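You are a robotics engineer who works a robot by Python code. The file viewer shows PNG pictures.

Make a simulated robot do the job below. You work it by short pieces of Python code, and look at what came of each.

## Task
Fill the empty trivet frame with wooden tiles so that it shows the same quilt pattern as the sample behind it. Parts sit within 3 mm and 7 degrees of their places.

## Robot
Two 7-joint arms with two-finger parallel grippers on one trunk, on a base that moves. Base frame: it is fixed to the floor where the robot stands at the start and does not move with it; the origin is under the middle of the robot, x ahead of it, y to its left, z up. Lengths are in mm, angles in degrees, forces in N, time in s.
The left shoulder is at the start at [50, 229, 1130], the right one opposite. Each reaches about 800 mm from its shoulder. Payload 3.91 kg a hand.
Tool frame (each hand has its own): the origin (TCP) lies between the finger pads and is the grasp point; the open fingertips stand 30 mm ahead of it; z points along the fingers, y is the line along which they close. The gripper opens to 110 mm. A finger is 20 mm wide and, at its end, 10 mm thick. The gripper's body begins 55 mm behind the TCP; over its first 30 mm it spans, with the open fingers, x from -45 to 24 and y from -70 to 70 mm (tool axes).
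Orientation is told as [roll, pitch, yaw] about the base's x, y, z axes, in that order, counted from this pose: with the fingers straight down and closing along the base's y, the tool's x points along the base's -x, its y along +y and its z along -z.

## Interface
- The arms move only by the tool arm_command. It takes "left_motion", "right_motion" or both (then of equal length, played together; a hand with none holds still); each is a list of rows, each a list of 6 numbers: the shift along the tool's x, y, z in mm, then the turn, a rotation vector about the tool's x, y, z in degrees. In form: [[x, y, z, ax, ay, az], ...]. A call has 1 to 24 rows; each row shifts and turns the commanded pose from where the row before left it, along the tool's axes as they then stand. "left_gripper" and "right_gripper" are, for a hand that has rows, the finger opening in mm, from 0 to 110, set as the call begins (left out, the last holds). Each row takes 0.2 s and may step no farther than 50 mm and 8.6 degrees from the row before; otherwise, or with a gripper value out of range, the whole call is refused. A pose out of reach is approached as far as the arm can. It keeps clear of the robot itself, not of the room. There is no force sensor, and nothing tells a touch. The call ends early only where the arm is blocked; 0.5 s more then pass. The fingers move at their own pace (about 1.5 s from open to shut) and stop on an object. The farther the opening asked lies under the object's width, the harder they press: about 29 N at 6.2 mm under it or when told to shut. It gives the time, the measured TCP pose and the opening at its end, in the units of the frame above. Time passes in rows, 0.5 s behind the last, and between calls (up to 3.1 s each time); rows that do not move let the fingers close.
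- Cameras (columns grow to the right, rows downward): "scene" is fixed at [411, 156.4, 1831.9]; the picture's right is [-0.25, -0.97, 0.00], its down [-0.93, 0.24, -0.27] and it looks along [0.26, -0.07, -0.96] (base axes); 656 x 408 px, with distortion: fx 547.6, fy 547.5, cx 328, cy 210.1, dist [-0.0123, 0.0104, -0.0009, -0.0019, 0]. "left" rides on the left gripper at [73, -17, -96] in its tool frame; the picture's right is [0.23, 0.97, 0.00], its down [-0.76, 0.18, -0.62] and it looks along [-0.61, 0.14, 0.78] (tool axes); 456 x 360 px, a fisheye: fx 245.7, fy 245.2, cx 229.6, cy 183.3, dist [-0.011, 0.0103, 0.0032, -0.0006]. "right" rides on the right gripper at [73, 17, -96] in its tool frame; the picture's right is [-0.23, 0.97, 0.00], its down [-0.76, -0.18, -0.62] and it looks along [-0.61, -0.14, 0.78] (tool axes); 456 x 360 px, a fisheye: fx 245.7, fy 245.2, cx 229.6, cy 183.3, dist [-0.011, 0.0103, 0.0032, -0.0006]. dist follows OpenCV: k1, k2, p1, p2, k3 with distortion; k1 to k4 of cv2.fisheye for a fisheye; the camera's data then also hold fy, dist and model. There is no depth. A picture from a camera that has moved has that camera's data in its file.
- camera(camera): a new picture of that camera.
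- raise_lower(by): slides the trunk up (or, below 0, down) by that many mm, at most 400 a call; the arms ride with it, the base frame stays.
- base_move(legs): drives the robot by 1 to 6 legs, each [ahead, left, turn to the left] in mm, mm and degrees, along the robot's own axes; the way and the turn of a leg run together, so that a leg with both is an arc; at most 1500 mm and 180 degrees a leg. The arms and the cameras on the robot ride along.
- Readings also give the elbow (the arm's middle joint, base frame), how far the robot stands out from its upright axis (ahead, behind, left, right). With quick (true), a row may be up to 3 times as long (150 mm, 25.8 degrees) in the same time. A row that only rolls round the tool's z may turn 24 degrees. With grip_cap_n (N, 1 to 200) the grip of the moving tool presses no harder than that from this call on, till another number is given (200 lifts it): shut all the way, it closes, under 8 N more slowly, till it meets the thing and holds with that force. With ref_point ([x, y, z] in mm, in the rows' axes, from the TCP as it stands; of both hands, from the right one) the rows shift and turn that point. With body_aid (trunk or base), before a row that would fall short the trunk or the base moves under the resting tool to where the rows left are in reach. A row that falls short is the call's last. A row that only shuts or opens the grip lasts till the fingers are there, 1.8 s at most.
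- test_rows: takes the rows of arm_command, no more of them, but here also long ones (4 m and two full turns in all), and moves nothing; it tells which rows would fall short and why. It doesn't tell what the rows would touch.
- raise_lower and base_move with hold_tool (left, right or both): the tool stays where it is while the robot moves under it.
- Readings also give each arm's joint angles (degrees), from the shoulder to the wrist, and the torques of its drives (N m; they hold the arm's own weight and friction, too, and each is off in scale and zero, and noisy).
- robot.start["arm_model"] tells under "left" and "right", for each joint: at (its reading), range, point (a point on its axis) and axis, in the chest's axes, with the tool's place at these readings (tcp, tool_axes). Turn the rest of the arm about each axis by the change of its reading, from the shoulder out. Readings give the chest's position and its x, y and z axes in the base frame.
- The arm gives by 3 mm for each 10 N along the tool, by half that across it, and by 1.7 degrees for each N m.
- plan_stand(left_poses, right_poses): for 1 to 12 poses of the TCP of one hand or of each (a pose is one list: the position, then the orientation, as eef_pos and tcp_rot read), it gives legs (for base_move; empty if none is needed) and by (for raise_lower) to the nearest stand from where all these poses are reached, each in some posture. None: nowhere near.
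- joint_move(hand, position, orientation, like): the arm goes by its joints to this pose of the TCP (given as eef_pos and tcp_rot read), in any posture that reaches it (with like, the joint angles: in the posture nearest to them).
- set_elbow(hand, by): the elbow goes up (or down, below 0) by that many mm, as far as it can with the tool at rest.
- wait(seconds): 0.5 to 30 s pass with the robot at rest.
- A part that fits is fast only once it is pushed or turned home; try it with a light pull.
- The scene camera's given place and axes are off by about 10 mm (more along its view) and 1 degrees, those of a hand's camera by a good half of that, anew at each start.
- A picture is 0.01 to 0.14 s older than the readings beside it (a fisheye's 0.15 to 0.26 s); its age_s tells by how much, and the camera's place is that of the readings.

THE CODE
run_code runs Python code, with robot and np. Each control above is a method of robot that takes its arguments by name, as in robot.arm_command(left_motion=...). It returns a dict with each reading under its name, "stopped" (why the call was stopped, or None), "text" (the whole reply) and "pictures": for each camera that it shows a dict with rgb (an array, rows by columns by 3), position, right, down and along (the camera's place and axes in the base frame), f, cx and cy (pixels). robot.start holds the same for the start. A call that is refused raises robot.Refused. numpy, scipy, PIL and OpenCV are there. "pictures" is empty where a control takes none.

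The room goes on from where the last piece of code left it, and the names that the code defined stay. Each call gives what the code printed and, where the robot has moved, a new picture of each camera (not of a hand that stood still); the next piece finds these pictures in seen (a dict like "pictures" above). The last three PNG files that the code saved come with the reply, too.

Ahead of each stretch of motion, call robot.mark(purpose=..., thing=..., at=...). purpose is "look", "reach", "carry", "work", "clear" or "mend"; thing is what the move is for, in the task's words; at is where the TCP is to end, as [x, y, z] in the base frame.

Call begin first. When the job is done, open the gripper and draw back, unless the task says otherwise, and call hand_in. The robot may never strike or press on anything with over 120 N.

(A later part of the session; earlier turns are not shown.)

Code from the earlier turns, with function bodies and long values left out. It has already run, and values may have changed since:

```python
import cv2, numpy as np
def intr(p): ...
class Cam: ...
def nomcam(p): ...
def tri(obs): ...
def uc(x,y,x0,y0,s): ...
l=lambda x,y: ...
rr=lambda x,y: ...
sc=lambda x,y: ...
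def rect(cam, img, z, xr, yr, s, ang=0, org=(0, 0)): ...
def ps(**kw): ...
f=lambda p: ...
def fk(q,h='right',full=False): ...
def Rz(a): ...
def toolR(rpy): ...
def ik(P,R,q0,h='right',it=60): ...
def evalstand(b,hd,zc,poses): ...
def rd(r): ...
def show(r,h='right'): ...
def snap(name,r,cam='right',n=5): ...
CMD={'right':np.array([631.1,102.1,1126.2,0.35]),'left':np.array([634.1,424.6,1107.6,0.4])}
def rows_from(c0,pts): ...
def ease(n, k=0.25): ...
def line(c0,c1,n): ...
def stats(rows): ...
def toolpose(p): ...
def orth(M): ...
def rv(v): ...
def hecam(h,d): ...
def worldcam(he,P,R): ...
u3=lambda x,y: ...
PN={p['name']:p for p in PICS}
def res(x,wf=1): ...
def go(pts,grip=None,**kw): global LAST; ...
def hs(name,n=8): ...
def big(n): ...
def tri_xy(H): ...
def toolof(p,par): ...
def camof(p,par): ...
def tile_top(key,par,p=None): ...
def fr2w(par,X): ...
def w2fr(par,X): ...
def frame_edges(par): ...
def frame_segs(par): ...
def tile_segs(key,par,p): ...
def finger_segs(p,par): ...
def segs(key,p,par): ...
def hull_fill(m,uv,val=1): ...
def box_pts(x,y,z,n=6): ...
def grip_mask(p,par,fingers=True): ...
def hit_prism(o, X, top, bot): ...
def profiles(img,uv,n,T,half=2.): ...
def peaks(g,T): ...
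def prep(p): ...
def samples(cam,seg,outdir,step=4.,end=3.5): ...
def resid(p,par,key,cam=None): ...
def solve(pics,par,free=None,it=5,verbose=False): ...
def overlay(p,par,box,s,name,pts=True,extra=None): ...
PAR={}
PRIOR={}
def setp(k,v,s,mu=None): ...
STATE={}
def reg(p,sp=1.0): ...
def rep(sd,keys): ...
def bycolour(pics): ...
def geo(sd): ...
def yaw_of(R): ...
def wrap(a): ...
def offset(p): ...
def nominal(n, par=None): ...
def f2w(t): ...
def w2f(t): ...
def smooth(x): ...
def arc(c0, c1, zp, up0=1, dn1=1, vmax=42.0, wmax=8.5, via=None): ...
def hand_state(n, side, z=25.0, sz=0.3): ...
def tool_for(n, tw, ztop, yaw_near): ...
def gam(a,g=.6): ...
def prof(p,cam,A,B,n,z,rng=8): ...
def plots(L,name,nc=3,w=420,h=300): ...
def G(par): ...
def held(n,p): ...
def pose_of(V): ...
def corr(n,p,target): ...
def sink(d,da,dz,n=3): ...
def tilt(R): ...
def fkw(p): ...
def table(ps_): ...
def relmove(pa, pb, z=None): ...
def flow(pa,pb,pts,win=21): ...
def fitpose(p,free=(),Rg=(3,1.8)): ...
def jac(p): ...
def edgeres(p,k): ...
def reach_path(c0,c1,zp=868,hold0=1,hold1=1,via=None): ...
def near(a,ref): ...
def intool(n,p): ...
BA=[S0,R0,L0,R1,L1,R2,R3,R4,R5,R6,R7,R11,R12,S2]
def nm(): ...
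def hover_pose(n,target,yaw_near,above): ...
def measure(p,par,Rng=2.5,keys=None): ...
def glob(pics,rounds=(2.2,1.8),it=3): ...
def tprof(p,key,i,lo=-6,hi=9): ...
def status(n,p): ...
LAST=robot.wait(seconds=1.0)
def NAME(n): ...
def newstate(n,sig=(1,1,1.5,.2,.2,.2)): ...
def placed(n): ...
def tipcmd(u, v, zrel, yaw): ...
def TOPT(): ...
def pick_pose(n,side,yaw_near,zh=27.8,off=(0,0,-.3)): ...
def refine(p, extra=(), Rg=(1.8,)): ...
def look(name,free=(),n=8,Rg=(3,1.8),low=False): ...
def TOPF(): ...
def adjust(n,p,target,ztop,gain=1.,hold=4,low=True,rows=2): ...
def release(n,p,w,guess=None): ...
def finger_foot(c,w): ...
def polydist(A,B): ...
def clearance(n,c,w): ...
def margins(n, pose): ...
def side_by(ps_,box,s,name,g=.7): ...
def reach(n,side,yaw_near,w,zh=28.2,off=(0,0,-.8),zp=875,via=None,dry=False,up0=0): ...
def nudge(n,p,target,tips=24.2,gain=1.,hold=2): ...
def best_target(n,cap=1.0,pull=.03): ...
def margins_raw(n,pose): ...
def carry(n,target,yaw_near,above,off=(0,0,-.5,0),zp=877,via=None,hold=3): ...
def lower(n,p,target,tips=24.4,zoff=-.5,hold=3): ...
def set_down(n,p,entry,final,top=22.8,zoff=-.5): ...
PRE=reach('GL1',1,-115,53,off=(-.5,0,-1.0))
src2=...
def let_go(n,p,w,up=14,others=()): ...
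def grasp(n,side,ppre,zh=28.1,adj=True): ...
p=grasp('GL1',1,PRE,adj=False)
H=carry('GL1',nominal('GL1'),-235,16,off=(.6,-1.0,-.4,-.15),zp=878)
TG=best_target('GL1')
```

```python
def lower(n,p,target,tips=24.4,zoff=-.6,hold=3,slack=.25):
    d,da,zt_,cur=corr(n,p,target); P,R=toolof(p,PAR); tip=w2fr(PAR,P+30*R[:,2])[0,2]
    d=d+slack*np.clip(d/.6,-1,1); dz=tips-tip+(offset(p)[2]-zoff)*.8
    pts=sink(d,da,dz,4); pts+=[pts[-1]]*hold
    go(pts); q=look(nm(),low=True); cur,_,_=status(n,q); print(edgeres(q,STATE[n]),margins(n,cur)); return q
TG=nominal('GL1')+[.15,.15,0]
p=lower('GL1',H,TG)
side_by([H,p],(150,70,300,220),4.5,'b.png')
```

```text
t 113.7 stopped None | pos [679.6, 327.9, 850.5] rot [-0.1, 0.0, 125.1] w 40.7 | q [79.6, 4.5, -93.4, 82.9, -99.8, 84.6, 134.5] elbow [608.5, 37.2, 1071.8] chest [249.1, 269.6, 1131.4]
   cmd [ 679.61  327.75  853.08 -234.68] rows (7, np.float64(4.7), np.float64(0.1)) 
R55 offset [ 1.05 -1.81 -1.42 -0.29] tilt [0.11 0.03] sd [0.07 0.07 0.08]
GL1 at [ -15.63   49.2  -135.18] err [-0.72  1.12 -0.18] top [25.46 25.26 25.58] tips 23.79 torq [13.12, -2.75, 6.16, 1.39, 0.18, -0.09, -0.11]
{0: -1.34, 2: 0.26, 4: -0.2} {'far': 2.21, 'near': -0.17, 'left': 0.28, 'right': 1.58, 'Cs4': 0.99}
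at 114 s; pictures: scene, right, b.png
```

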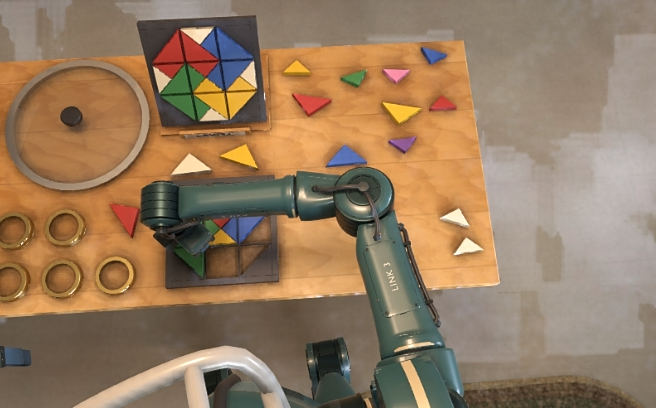

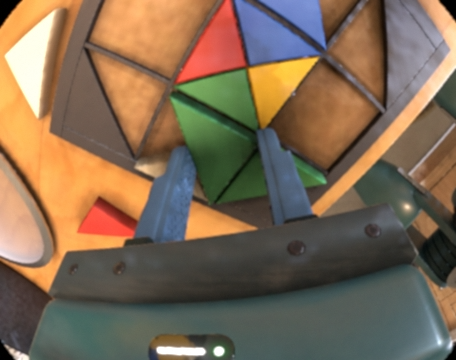

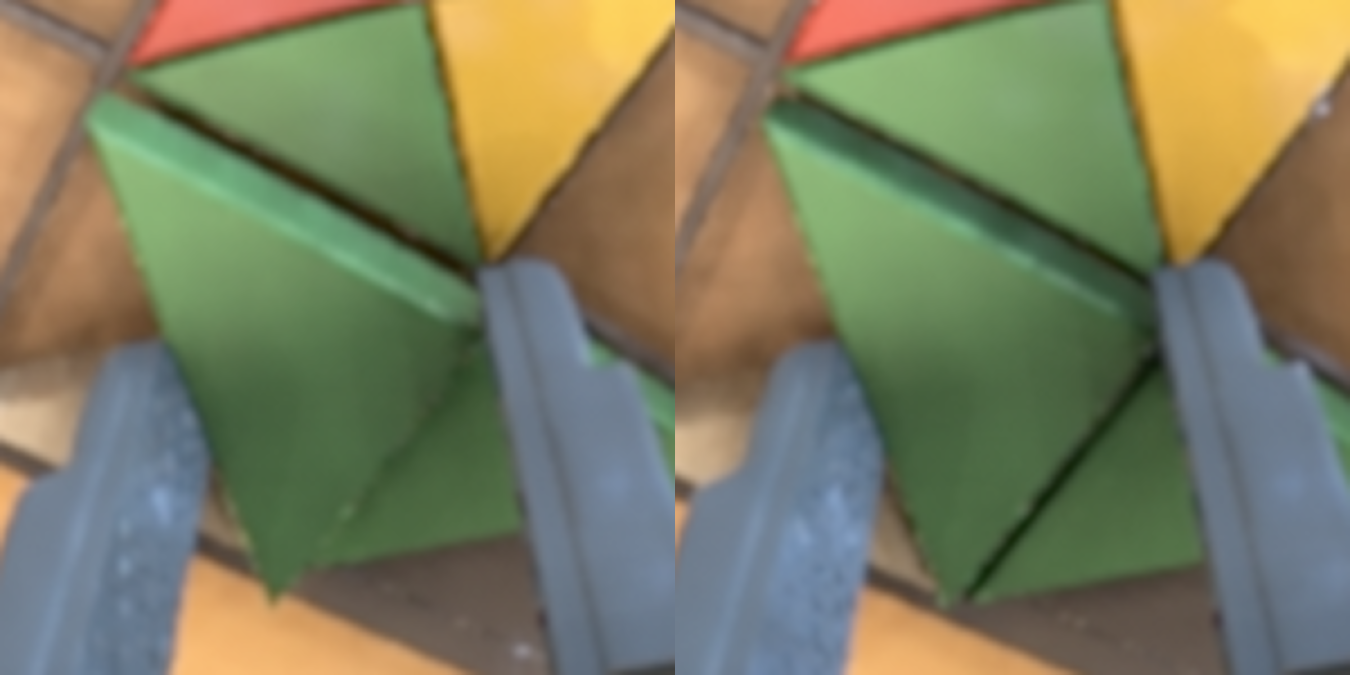

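```python
for m in ('Cs4',): newstate(m,(.3,.3,.6,.12,.12,.12))
p=nudge('GL1',p,nominal('GL1')+[-.2,.2,0],tips=24.6,hold=3)
print(p['r']['right_joint torques'])
```

```text
t 114.6 stopped None | pos [678.7, 328.4, 853.3] rot [-0.1, -0.1, 125.1] w 40.7 | q [79.7, 4.8, -93.3, 83.0, -99.7, 84.7, 134.3] elbow [606.8, 35.3, 1076.6] chest [249.1, 269.6, 1131.4]
   cmd [ 679.96  326.76  853.89 -234.49] rows (4, np.float64(1.3), np.float64(0.2)) 
R56 offset [ 0.34 -1.72 -1.27 -0.43] tilt [0.11 0.08] sd [0.07 0.07 0.08]
GL1 at [ -15.85   48.19 -135.2 ] err [-0.94  0.1  -0.2 ] top [26.39 26.1  26.55] tips 24.75 torq [13.41, -2.16, 6.31, 0.56, 0.07, -0.12, -0.18]
{'far': 2.44, 'near': -0.39, 'left': 1.29, 'right': 0.55, 'Cs4': 1.92}
[13.41, -2.16, 6.31, 0.56, 0.07, -0.12, -0.18]
at 115 s; pictures: scene
```

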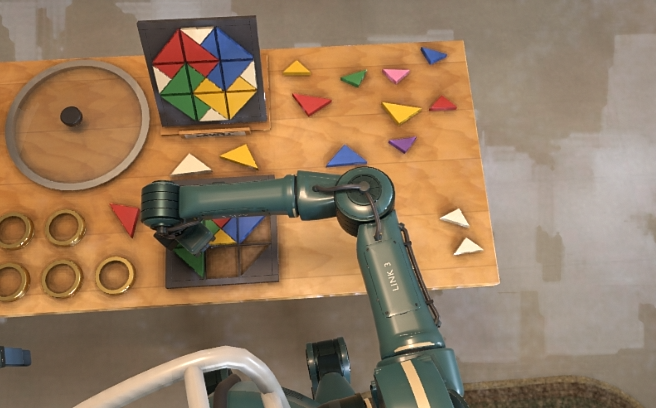

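```python
p=nudge('GL1',p,nominal('GL1')+[.05,.15,-.2],tips=24.4,hold=3)
```

```text
t 115.5 stopped None | pos [678.8, 328.3, 853.3] rot [-0.1, -0.1, 125.1] w 40.7 | q [79.7, 4.8, -93.3, 83.0, -99.7, 84.6, 134.3] elbow [606.8, 35.3, 1076.6] chest [249.1, 269.6, 1131.4]
   cmd [ 680.95  326.63  853.54 -234.49] rows (4, np.float64(1.1), np.float64(0.0)) 
R57 offset [ 0.35 -1.87 -1.01 -0.47] tilt [0.11 0.07] sd [0.07 0.09 0.08]
GL1 at [ -14.81   48.03 -135.22] err [ 0.1  -0.05 -0.22] top [26.25 25.94 26.45] tips 24.66 torq [13.47, -2.51, 6.22, 0.8, 0.04, -0.07, -0.14]
{'far': 1.4, 'near': 0.64, 'left': 1.44, 'right': 0.38, 'Cs4': 1.36}
at 116 s; pictures: scene
```

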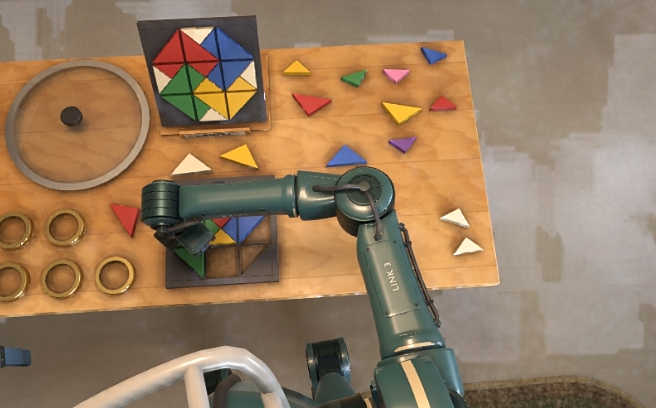

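```python
q=let_go('GL1',p,44.3,others=['Cs4'])
overlay(q,PAR,(110,50,330,230),5,'b.png')
PRE=reach('Cs2',1,-119,40,off=(-.5,0,-1.2))
overlay(PRE,PAR,(60,0,420,240),3,'a.png')
```

```text
GL1 at [ -14.81   48.03 -135.22] err [ 0.1  -0.05 -0.22] top [26.25 25.94 26.45] tips 24.66 torq [13.47, -2.51, 6.22, 0.8, 0.04, -0.07, -0.14]
t 117.0 stopped None | pos [680.3, 325.4, 868.5] rot [-0.2, -0.1, 125.1] w 44.8 | q [80.9, 5.0, -92.2, 83.7, -98.6, 85.9, 134.5] elbow [607.8, 33.4, 1078.8] chest [249.0, 269.6, 1131.4]
   cmd [ 680.95  326.63  867.54 -234.49] rows (6, np.float64(7.0), np.float64(0.0)) 
R58 offset [ 0.28 -1.99 -2.72 -0.42] tilt [0.16 0.  ] sd [0.08 0.08 0.08]
GL1@frame [680.84, 324.42, -144.74, 0.62, 0.01, -0.0] +- [0.16, 0.22, 0.31, 0.19, 0.2, 0.2]
  placed GL1 err [-0.33 -0.3   0.22] tops [22.27 22.28 22.26]
  placed Cs4 err [ 0.72  0.18 -0.31] tops [22.23 22.2  22.19]
{0: 0.13, 2: 0.11, 4: 0.1} {'far': 1.72, 'near': 0.1, 'left': 1.8, 'right': 0.24, 'Cs4': 2.22}
[ 610.8 -173.9  840.7 -121.6] ('Cs3', 18.9)
21 every row is in reach
t 121.3 stopped None | pos [609.7, -173.2, 840.2] rot [0.0, 0.3, -121.9] w 39.7 | q [77.4, 86.7, -95.9, 108.5, -96.6, 72.6, -34.9] elbow [338.9, -269.7, 1121.6] chest [249.2, 269.4, 1131.7]
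   cmd [ 610.77 -173.87  840.72 -121.62] rows (21, np.float64(35.9), np.float64(8.0)) 
R59 offset [-0.35  1.04 -1.28 -0.32] tilt [ 0.26 -0.19] sd [0.22 0.21 0.29]
Cs2@table [610.04, -173.81, -31.82] +- [0.12, 0.13, 0.28]
[[ -1.16  14.47  28.12]
 [ 27.33 -14.14  28.27]
 [-29.77 -14.03  27.95]] {0: -0.99, 1: -0.95, 2: -0.13, 4: -0.14}
at 121 s; pictures: scene, right, b.png, a.png
```

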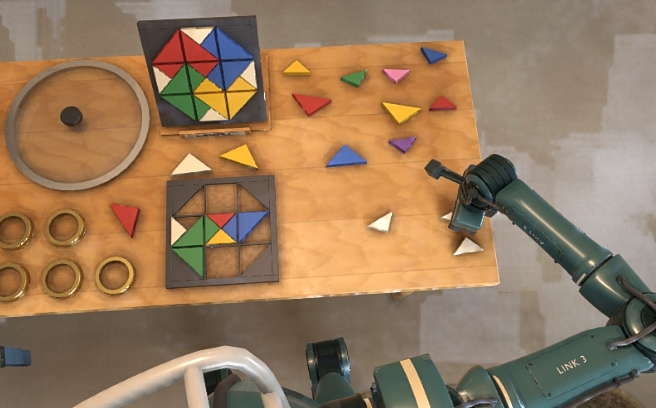

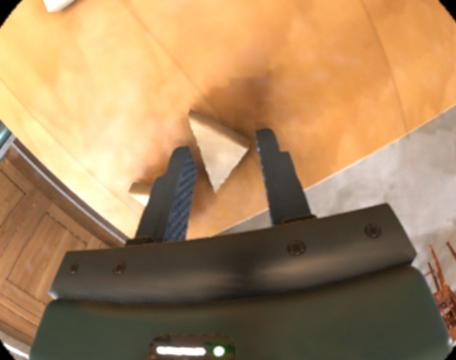

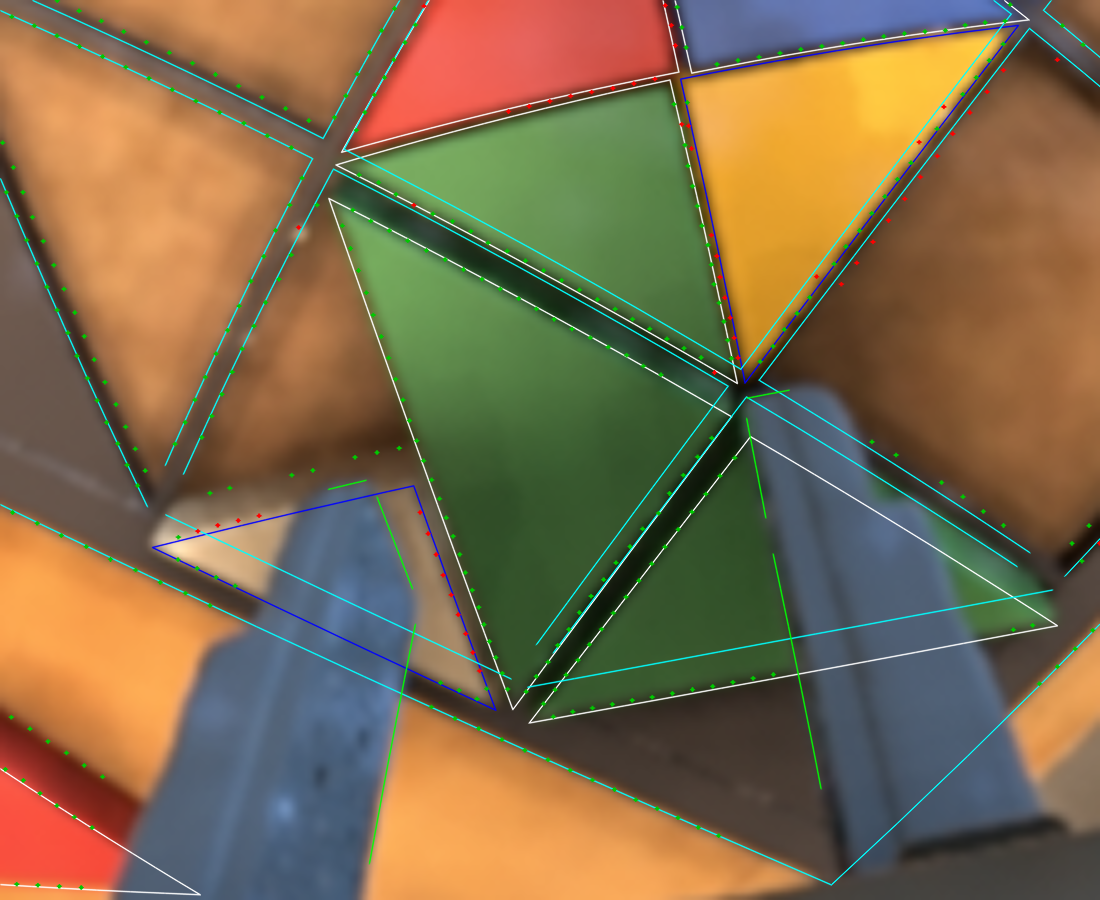

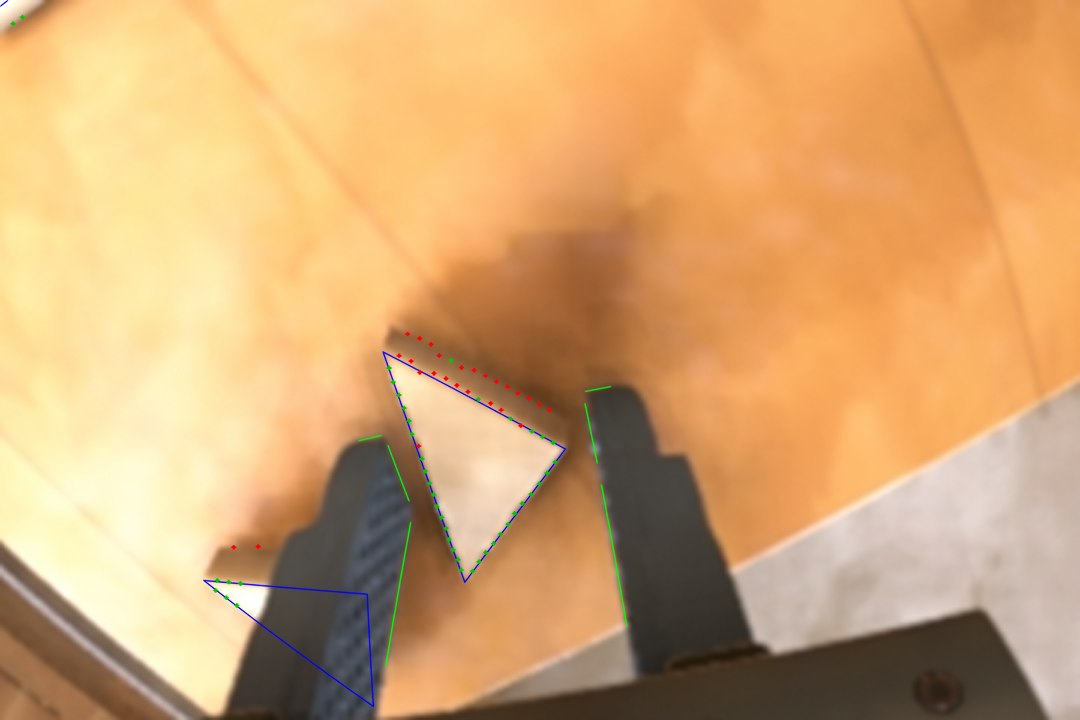

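```python
p=grasp('Cs2',1,PRE)
H=carry('Cs2',nominal('Cs2')+[.6,0,0],-100,10,off=(-.2,.3,-.4,-.15),zp=878,hold=5)
overlay(H,PAR,(100,0,400,230),4,'a.png')
```

```text
t 122.5 stopped None | pos [609.8, -173.0, 840.3] rot [0.0, 0.3, -121.9] w 28.4 | q [77.4, 86.7, -95.9, 108.5, -96.6, 72.6, -34.9] elbow [338.9, -269.7, 1121.6] chest [249.3, 269.4, 1131.7]
   cmd [ 610.77 -173.87  840.72 -121.62] rows (1, np.float64(0.0), np.float64(0.0)) 
R60 offset [ 0.01  1.08 -1.06 -0.28] tilt [ 0.29 -0.17] sd [0.35 0.33 0.36]
  in hand [-1.58 -0.12 28.34] {0: 0.02, 1: -0.72, 2: -0.11, 4: -0.15}
16 every row is in reach
t 126.8 stopped None | pos [611.7, 289.3, 857.9] rot [0.0, 0.0, -99.9] w 28.4 | q [82.4, 13.1, -97.1, 104.1, -99.4, 83.2, 12.3] elbow [602.7, -10.6, 1086.8] chest [248.3, 268.4, 1128.7]
   cmd [611.98 289.34 859.06 -99.81] rows (21, np.float64(41.8), np.float64(2.0)) 
R61 offset [ 0.35  0.46 -1.21 -0.09] tilt [ 0.09 -0.01] sd [0.08 0.11 0.16]
Cs2 at [-76.88   0.25   0.11] err [1.25 0.25 0.11] top [31.63 31.65 31.58] tips 29.97 torq [12.35, -1.65, 6.32, 0.72, 0.03, -0.11, -0.14]
{0: 0.64, 1: -0.35, 2: 0.08, 4: -0.14} [-1.64, -0.16, 28.35, 90.05, -0.04, -0.01, 0.3]
at 127 s; pictures: scene, right, a.png
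```

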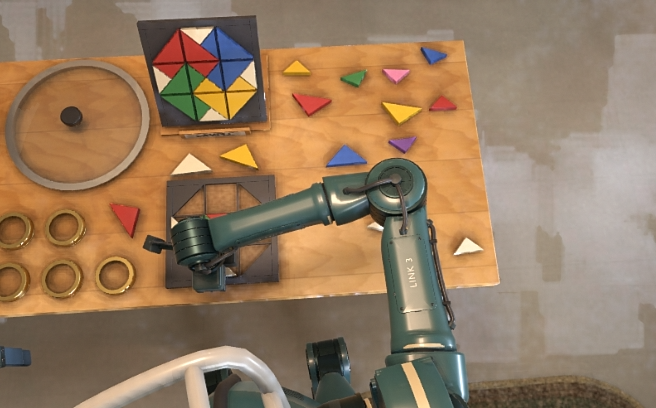

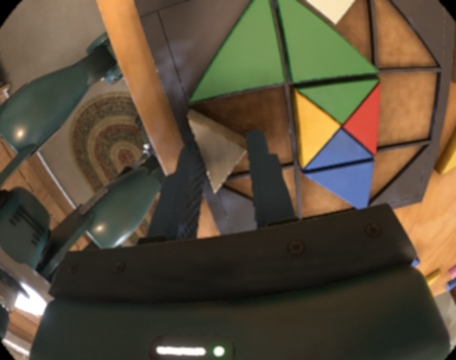

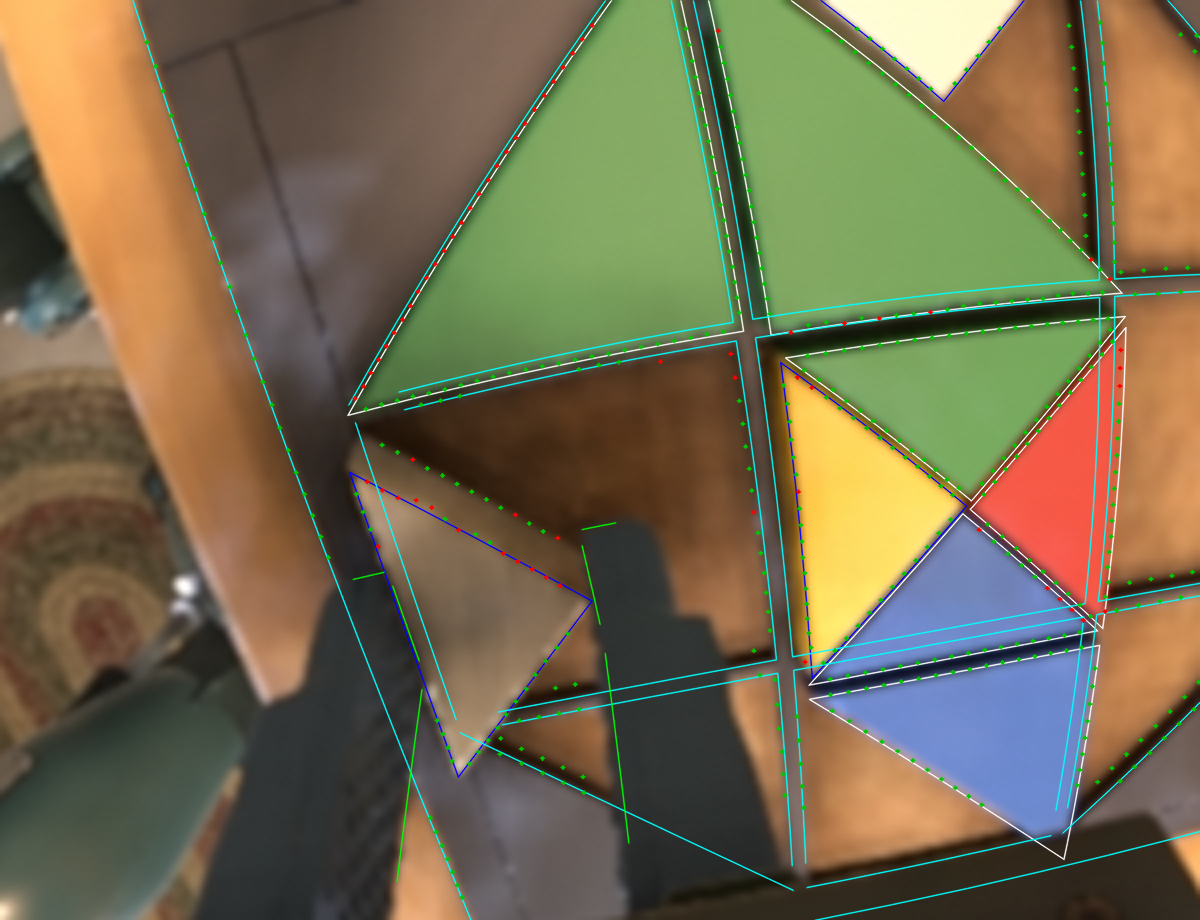

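```python
N=nominal('Cs2'); p=set_down('Cs2',H,N+[.6,-.2,0],N+[-.8,-.2,0],zoff=-1.0)
cur,top,tip=status('Cs2',p); assert top<24.5 and -.4<margins('Cs2',cur)['near']<.9
q=let_go('Cs2',p,32.5)
overlay(q,PAR,(110,50,330,230),5,'b.png')
```

```text
t 128.5 stopped None | pos [609.8, 289.2, 850.2] rot [0.0, 0.0, -99.9] w 28.4 | q [81.5, 13.1, -97.9, 104.0, -100.4, 82.5, 12.4] elbow [604.4, -8.8, 1083.6] chest [248.3, 268.4, 1128.7]
   cmd [609.88 289.24 850.04 -99.92] rows (8, np.float64(3.2), np.float64(0.1)) 
R62 offset [ 1.03  0.16 -1.27 -0.01] tilt [ 0.1  -0.04] sd [0.07 0.1  0.15]
Cs2 at [-78.2   -0.39   0.08] err [-0.07 -0.39  0.08] top [22.58 22.59 22.51] tips 20.9 torq [12.06, -2.23, 6.28, 0.81, 0.04, -0.09, -0.14]
{0: 0.35, 2: -0.01, 4: -0.06} {'near': 0.48, 'left': 1.86, 'right': 1.04}
Cs2 at [-78.2   -0.39   0.08] err [-0.07 -0.39  0.08] top [22.58 22.59 22.51] tips 20.9 torq [12.06, -2.23, 6.28, 0.81, 0.04, -0.09, -0.14]
Cs2 at [-78.2   -0.39   0.08] err [-0.07 -0.39  0.08] top [22.58 22.59 22.51] tips 20.9 torq [12.06, -2.23, 6.28, 0.81, 0.04, -0.09, -0.14]
t 130.3 stopped None | pos [610.9, 290.2, 863.5] rot [0.0, 0.0, -100.0] w 32.4 | q [82.8, 13.0, -96.6, 104.6, -98.9, 83.7, 12.8] elbow [605.1, -7.9, 1085.7] chest [248.2, 268.4, 1128.7]
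   cmd [609.88 289.24 864.04 -99.92] rows (6, np.float64(7.0), np.float64(0.0)) 
R63 offset [ 1.25  1.09 -2.21 -0.06] tilt [ 0.06 -0.02] sd [0.08 0.11 0.16]
Cs2@frame [610.64, 288.08, -10.01, 0.67, 0.02, -0.02] +- [0.17, 0.25, 0.42, 0.2, 0.2, 0.2]
  placed Cs2 err [ 0.03 -0.15 -0.05] tops [22.33 22.32 22.31]
{0: 0.27, 1: -1.4, 2: -0.21, 4: -0.13} {'near': 0.61, 'left': 1.59, 'right': 1.31}
at 130 s; pictures: scene, right, b.png
```

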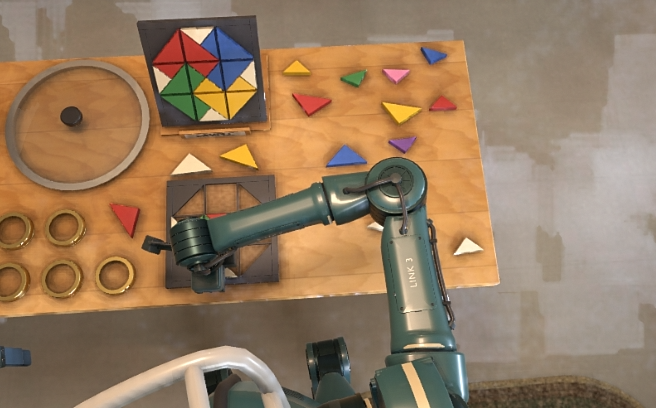

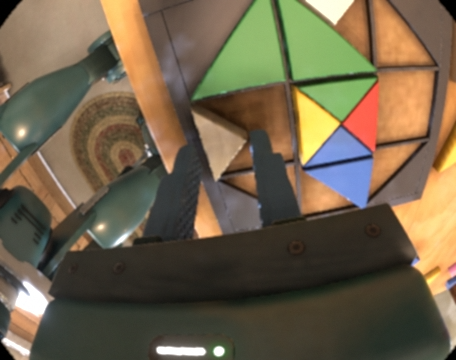

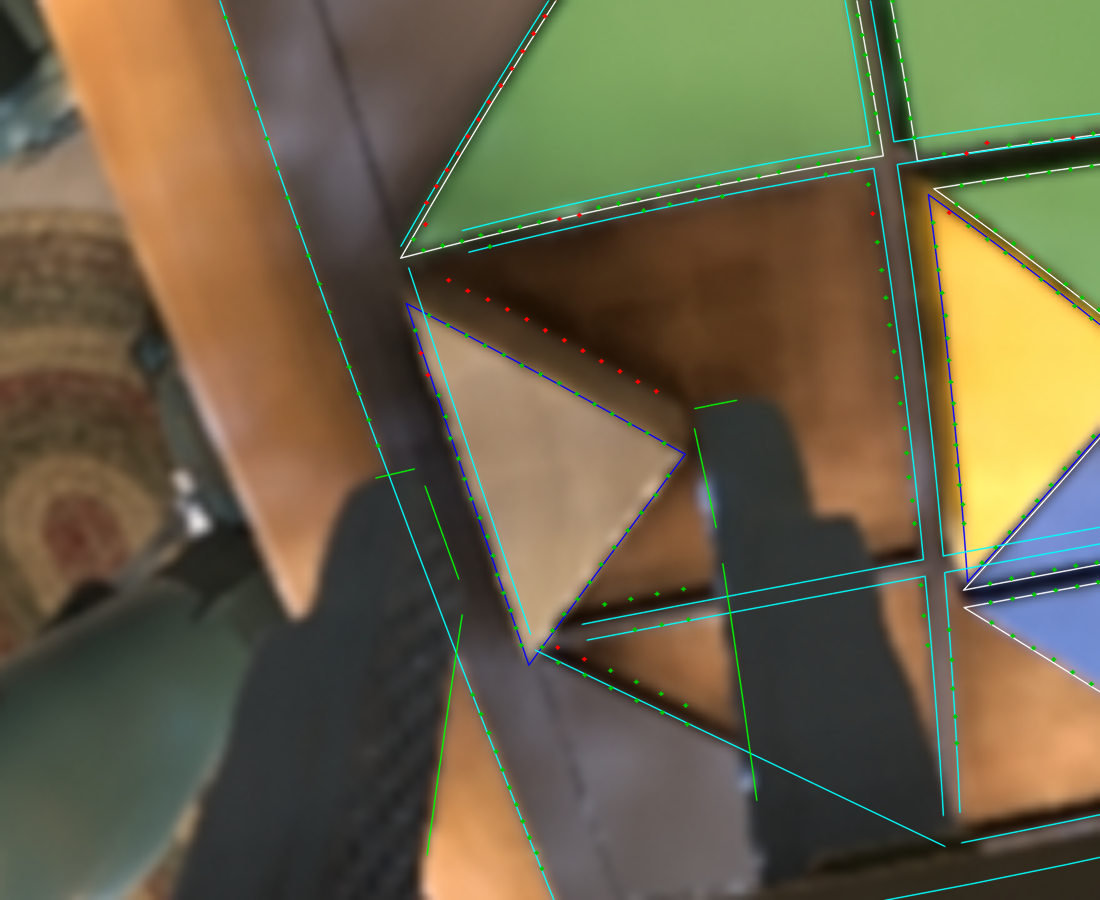

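```python
PRE=reach('Cs1',-1,-76,40,off=(-.5,0,-1.3))
assert 26.5<intool('Cs1',PRE)[:,2].mean()<29 and abs(intool('Cs1',PRE)[0,0])<3
p=grasp('Cs1',-1,PRE)
H=carry('Cs1',nominal('Cs1')+[-.6,0,0],-100,10,off=(0,.3,-.6,-.15),zp=878,hold=5)
overlay(H,PAR,(100,0,400,230),4,'a.png')
```

```text
[625.5 -30.1 840.8 -72.4] ('BL1', 100.7)
15 every row is in reach
t 133.4 stopped None | pos [624.3, -27.3, 839.6] rot [-0.2, -0.1, -72.6] w 40.4 | q [81.4, 69.2, -100.6, 118.5, -101.8, 75.4, -56.0] elbow [428.6, -242.1, 1113.4] chest [248.3, 269.5, 1133.1]
   cmd [625.52 -30.07 840.82 -72.42] rows (15, np.float64(39.6), np.float64(3.4)) 
R64 offset [-0.89  1.49 -1.7  -0.12] tilt [-0.22  0.26] sd [0.17 0.28 0.36]
Cs1@table [624.63, -30.19, -162.4] +- [0.04, 0.06, 0.15]
[[ -1.5  -14.62  27.89]
 [-29.98  14.01  27.8 ]
 [ 27.12  13.86  27.66]] {0: 0.12, 4: 0.45, 5: -0.1, 4002: 0.86}
t 134.6 stopped None | pos [624.3, -27.2, 839.6] rot [-0.2, -0.1, -72.6] w 28.8 | q [81.4, 69.2, -100.5, 118.5, -101.8, 75.4, -56.0] elbow [428.6, -242.1, 1113.4] chest [248.4, 269.5, 1133.1]
   cmd [625.52 -30.07 840.82 -72.42] rows (1, np.float64(0.0), np.float64(0.0)) 
t 134.9 stopped None | pos [624.3, -27.2, 839.6] rot [-0.2, -0.1, -72.6] w 28.4 | q [81.4, 69.2, -100.5, 118.5, -101.8, 75.4, -56.0] elbow [428.6, -242.1, 1113.4] chest [248.4, 269.5, 1133.1]
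   cmd [625.52 -30.07 840.82 -72.42] rows (1, np.float64(0.0), np.float64(0.0)) 
R65 offset [-1.12  1.95 -1.67 -0.16] tilt [-0.2   0.23] sd [0.42 0.43 0.43]
  in hand [-1.66 -0.72 27.83] {0: 0.02, 4: 0.92, 5: -0.15, 4002: 0.35}
13 every row is in reach
t 138.6 stopped None | pos [763.7, 262.2, 858.0] rot [0.2, -0.1, -99.9] w 28.4 | q [83.6, 9.9, -95.7, 71.4, -94.0, 81.6, -17.7] elbow [607.7, 6.4, 1095.5] chest [249.9, 270.5, 1129.6]
   cmd [764.5  262.59 858.76 -99.81] rows (18, np.float64(40.1), np.float64(3.4)) 
R66 offset [-0.79 -0.52 -1.12 -0.  ] tilt [-0.16 -0.11] sd [0.09 0.08 0.08]
Cs1 at [  77.09   -1.29 -179.97] err [-1.04 -1.29  0.03] top [31.97 32.13 31.97] tips 29.76 torq [14.92, -1.57, 5.92, 0.17, 0.04, -0.12, -0.14]
{0: -0.05, 4: 1.18, 5: 0.09, 4002: -1.04} [-1.9, -0.19, 27.76, -90.12, -0.04, -0.03, 0.16]
at 139 s; pictures: scene, right, a.png
```

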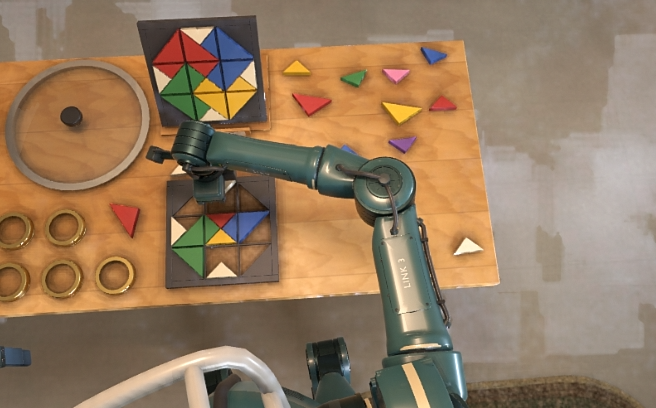

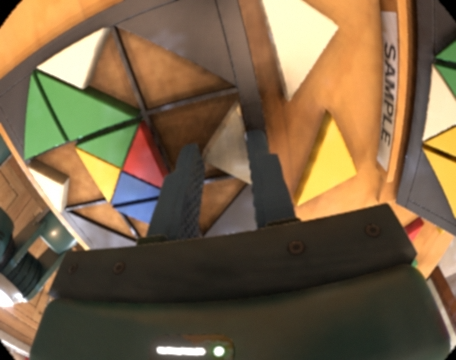

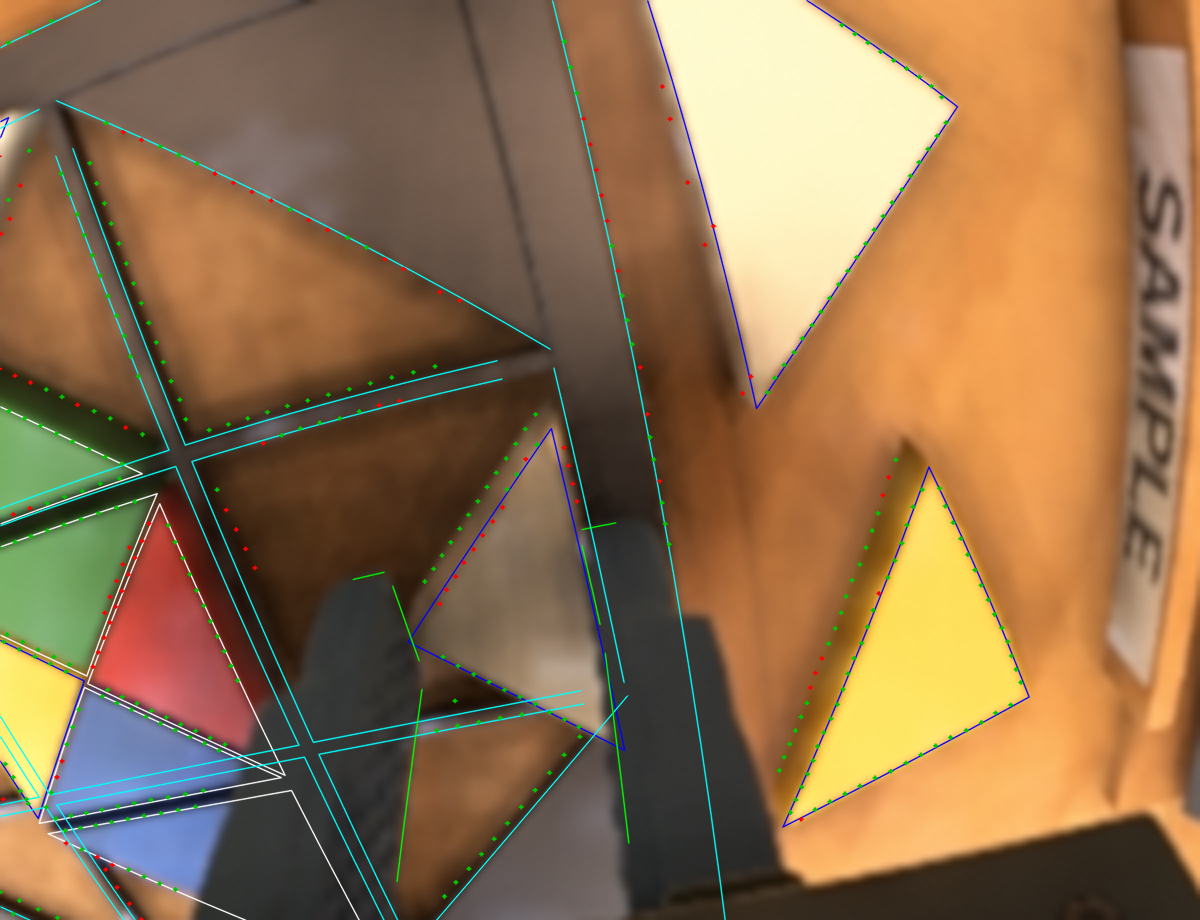

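```python
N=nominal('Cs1'); p=set_down('Cs1',H,N+[-.6,.4,0],N+[.9,.4,0],zoff=-.9)
cur,top,tip=status('Cs1',p); assert top<24.5 and -.4<margins('Cs1',cur)['far']<.9
q=let_go('Cs1',p,32.5)
overlay(q,PAR,(110,50,330,230),5,'b.png')
```

```text
t 140.3 stopped None | pos [763.9, 263.9, 850.0] rot [0.0, -0.2, -99.9] w 28.5 | q [82.7, 8.9, -96.1, 69.5, -94.3, 81.0, -18.5] elbow [604.2, 13.8, 1086.3] chest [249.4, 270.3, 1129.6]
   cmd [766.71 263.92 849.34 -99.84] rows (8, np.float64(3.3), np.float64(0.0)) 
R67 offset [-1.18  0.37 -0.61 -0.02] tilt [-0.19  0.04] sd [0.08 0.08 0.08]
Cs1 at [ 78.48   1.17 179.96] err [ 0.35  1.17 -0.04] top [23.06 23.16 22.98] tips 20.85 torq [14.94, -2.43, 5.95, -0.54, -0.44, -0.64, -0.17]
{0: 0.18, 4: 1.75, 4002: -0.78} {'far': 0.23, 'left': 0.29, 'right': 2.61}
Cs1 at [ 78.48   1.17 179.96] err [ 0.35  1.17 -0.04] top [23.06 23.16 22.98] tips 20.85 torq [14.94, -2.43, 5.95, -0.54, -0.44, -0.64, -0.17]
Cs1 at [ 78.48   1.17 179.96] err [ 0.35  1.17 -0.04] top [23.06 23.16 22.98] tips 20.85 torq [14.94, -2.43, 5.95, -0.54, -0.44, -0.64, -0.17]
t 141.8 stopped None | pos [765.6, 263.9, 862.2] rot [0.0, -0.2, -99.9] w 32.9 | q [83.9, 9.2, -95.4, 70.1, -93.6, 82.2, -18.3] elbow [606.9, 12.2, 1093.5] chest [249.8, 270.5, 1129.6]
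   cmd [766.71 263.92 863.34 -99.84] rows (6, np.float64(7.0), np.float64(0.0)) 
R68 offset [-0.2   0.12 -3.65  0.01] tilt [-0.23  0.03] sd [0.09 0.09 0.09]
Cs1@frame [765.59, 263.0, 169.26, 0.65, -0.02, -0.04] +- [0.29, 0.35, 0.69, 0.2, 0.2, 0.2]
  placed Cs1 err [ 0.73  1.96 -0.77] tops [22.31 22.28 22.3 ]
{0: -1.45, 2: -0.42, 4: 1.25, 5: -0.76} {'far': -0.52, 'left': -0.31, 'right': 3.22}
at 142 s; pictures: scene, right, b.png
```

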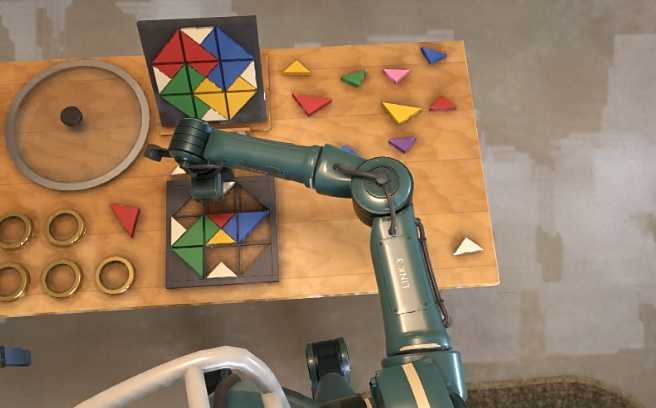

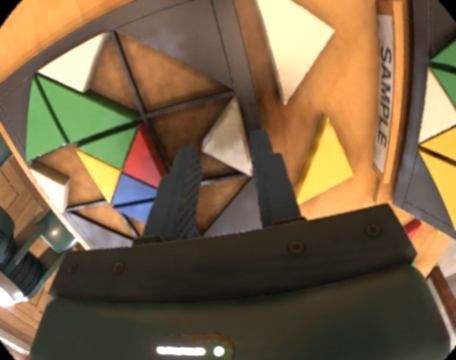

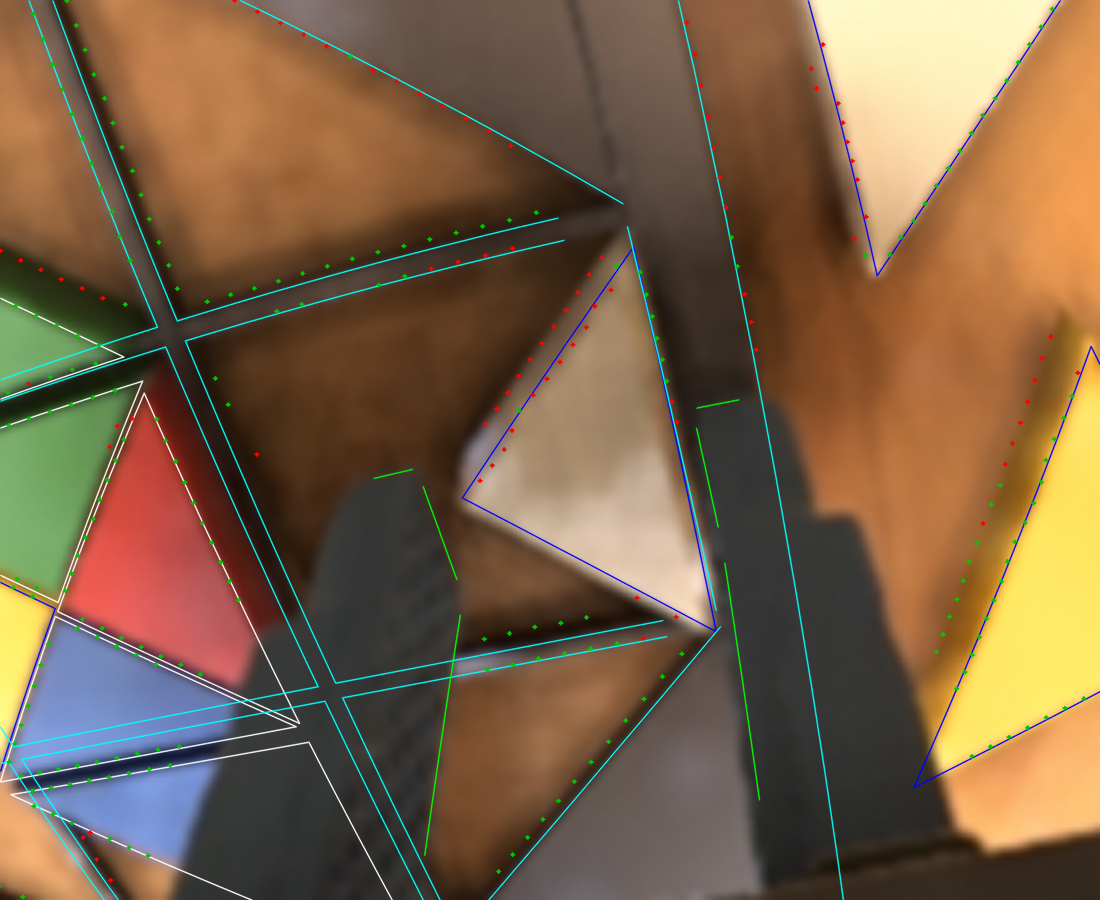

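```python
setp('Cs1@frame',np.r_[f2w(nominal('Cs1')+[.35,.7,0]),PRIOR['Cs1@frame'][0][3],0,0,.3],[.4,.7,.6,.2,.2,.2,.4]); refine(q,Rg=(2.5,1.8)); placed('Cs1'); print(edgeres(q,'Cs1@frame'),PAR['Cs1@frame'].round(2))
def let_go(n,p,w,up=14,others=()):
    cur,top,tip=status(n,p); key=n+'@frame'
    for m in others: newstate(m,(.35,.35,.7,.12,.12,.12,.1)[:len(PAR[STATE[m]])])
    setp(key,np.r_[f2w(cur),22.3-G(PAR)['hf']-G(PAR)['th'],0,0,0],[.7,.7,.9,.2,.2,.2,.3]); STATE[n]=key
    c=CMD['right'].copy(); robot.mark(purpose='clear',thing=NAME(n),at=[float(x) for x in c[:3]+[0,0,up]])
    go([c,c,c,c+[0,0,up*.3,0],c+[0,0,up*.8,0],c+[0,0,up,0]],grip=w)
    q=hs(nm()); reg(q,.8); PRIOR['pose_'+q['name']]=(np.array([0,0,-2,0,0,0]),np.array([.9,.9,.9,.12,.12,.12])); BA.append(q)
    fitpose(q,(),(3,1.8)); refine(q,Rg=(2.5,1.8)); placed(n)
    for m in others: placed(m)
    print(edgeres(q,key) if key in q['meas'] else 'unseen',margins(n,w2f(PAR[key]))); return q
PRE=reach('Cs3',1,-96,40,off=(-.5,.7,-1.3))
overlay(PRE,PAR,(60,0,420,240),3,'a.png')
S4=snap('S4',LAST,'scene',4); reg(S4); overlay(S4,PAR,(160,170,285,292),8,'b.png')
```

```text
placed Cs1 err [ 0.48  1.02 -0.26] tops [22.3  22.28 22.3 ]
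{0: -0.01, 2: -0.24, 4: 1.33, 5: -0.59} [ 7.6518e+02  2.6212e+02  1.6978e+02  6.5000e-01 -2.0000e-02 -3.0000e-02
  8.2000e-01]
[ 550.9 -176.3  840.8  -95.5] ('Purple', 186.9)
19 every row is in reach
t 145.7 stopped None | pos [548.3, -175.9, 839.9] rot [0.0, 0.1, -95.5] w 39.5 | q [78.8, 97.6, -99.8, 119.1, -99.1, 71.0, -61.2] elbow [280.0, -270.9, 1131.2] chest [249.9, 270.5, 1129.7]
   cmd [ 550.87 -176.27  840.82  -95.45] rows (19, np.float64(40.6), np.float64(0.4)) 
R69 offset [-1.99  0.7  -1.49 -0.05] tilt [0.1 0. ] sd [0.21 0.37 0.52]
Cs3@table [550.0, -175.53, -5.46] +- [0.11, 0.15, 0.29]
[[  0.11  15.4   28.01]
 [ 28.64 -13.18  28.06]
 [-28.46 -13.14  27.96]] {0: 0.43, 1: -0.49, 2: -0.16, 4: -0.17}
at 146 s; pictures: scene, right, a.png, b.png
```

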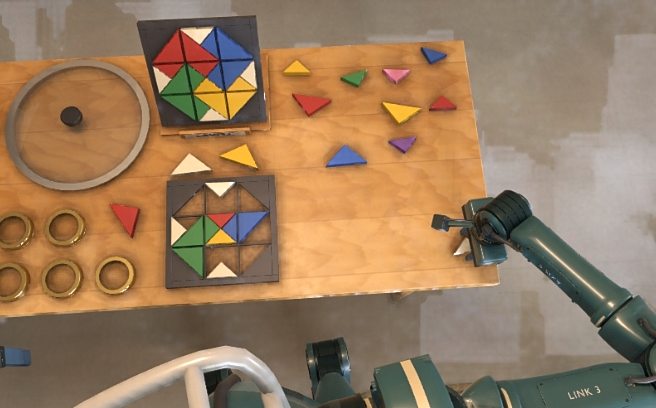

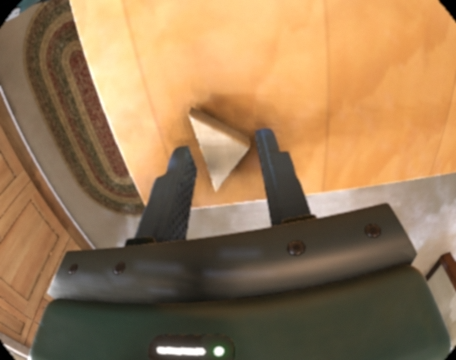

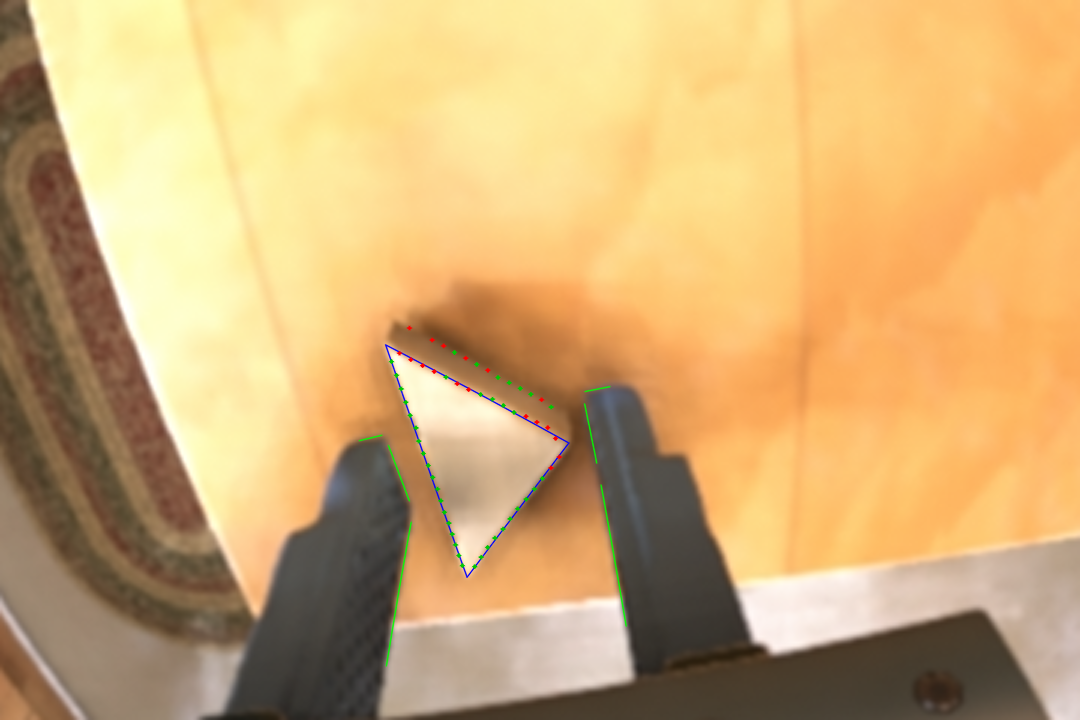

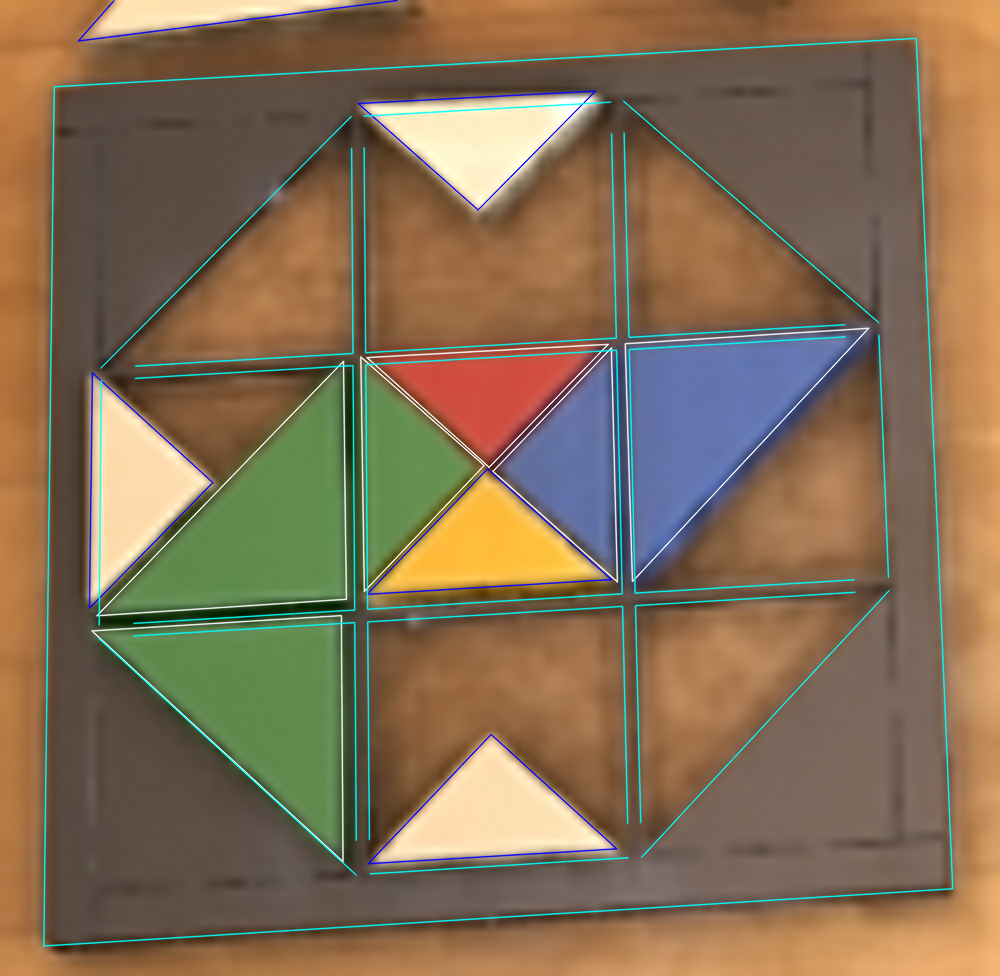

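```python
p=grasp('Cs3',1,PRE,adj=False); PRIOR['Cs3@hand'][1][[0,2]]=[.45,.45]
TG=nominal('Cs3')+[0,0,0]; print(margins('Cs3',TG))
H=carry('Cs3',TG,-10,16,off=(-.8,.3,-.5,-.15),zp=878,hold=5)
placed('BL2'); print(margins('Cs3',TG))
overlay(H,PAR,(100,0,400,230),4,'a.png')
```

```text
t 147.1 stopped None | pos [548.3, -175.9, 840.2] rot [0.1, 0.1, -95.5] w 28.1 | q [78.8, 97.6, -99.8, 119.2, -99.1, 71.0, -61.2] elbow [278.1, -271.4, 1129.7] chest [249.9, 270.5, 1129.7]
   cmd [ 550.87 -176.27  840.82  -95.45] rows (1, np.float64(0.0), np.float64(0.0)) 
R70 offset [-1.89  0.61 -1.48 -0.05] tilt [ 0.1 -0.1] sd [0.57 0.6  0.55]
  in hand [-0.04 -0.08 28.02] {0: 0.2, 1: -0.74, 2: -0.11, 4: -0.19}
{'far': 1.45, 'near': 1.45, 'right': 0.6, 'BL2': 1.06}
15 every row is in reach
t 151.2 stopped None | pos [673.8, 197.4, 863.8] rot [0.0, 0.3, -10.1] w 28.1 | q [85.6, 27.7, -98.1, 102.6, -95.9, 81.1, -93.9] elbow [585.8, -85.0, 1104.0] chest [248.5, 269.2, 1128.5]
   cmd [674.87 197.75 864.84  -9.81] rows (20, np.float64(39.1), np.float64(8.5)) 
R71 offset [-1.23 -0.62 -1.18 -0.32] tilt [0.08 0.2 ] sd [0.13 0.09 0.18]
Cs3 at [ -0.58 -79.    89.81] err [-0.58 -0.88 -0.19] top [37.63 37.69 37.51] tips 35.79 torq [12.84, -1.18, 6.27, 0.43, 0.06, -0.1, -0.14]
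{0: -0.34, 1: -0.11, 2: 0.05, 4: -0.06} [0.13, -0.21, 28.18, 89.98, -0.01, -0.03, 0.2]
  placed BL2 err [-0.46  0.24  0.28] tops [22.11 21.57 22.13]
{'far': 1.45, 'near': 1.45, 'right': 0.6, 'BL2': 1.05}
at 151 s; pictures: scene, right, a.png
```

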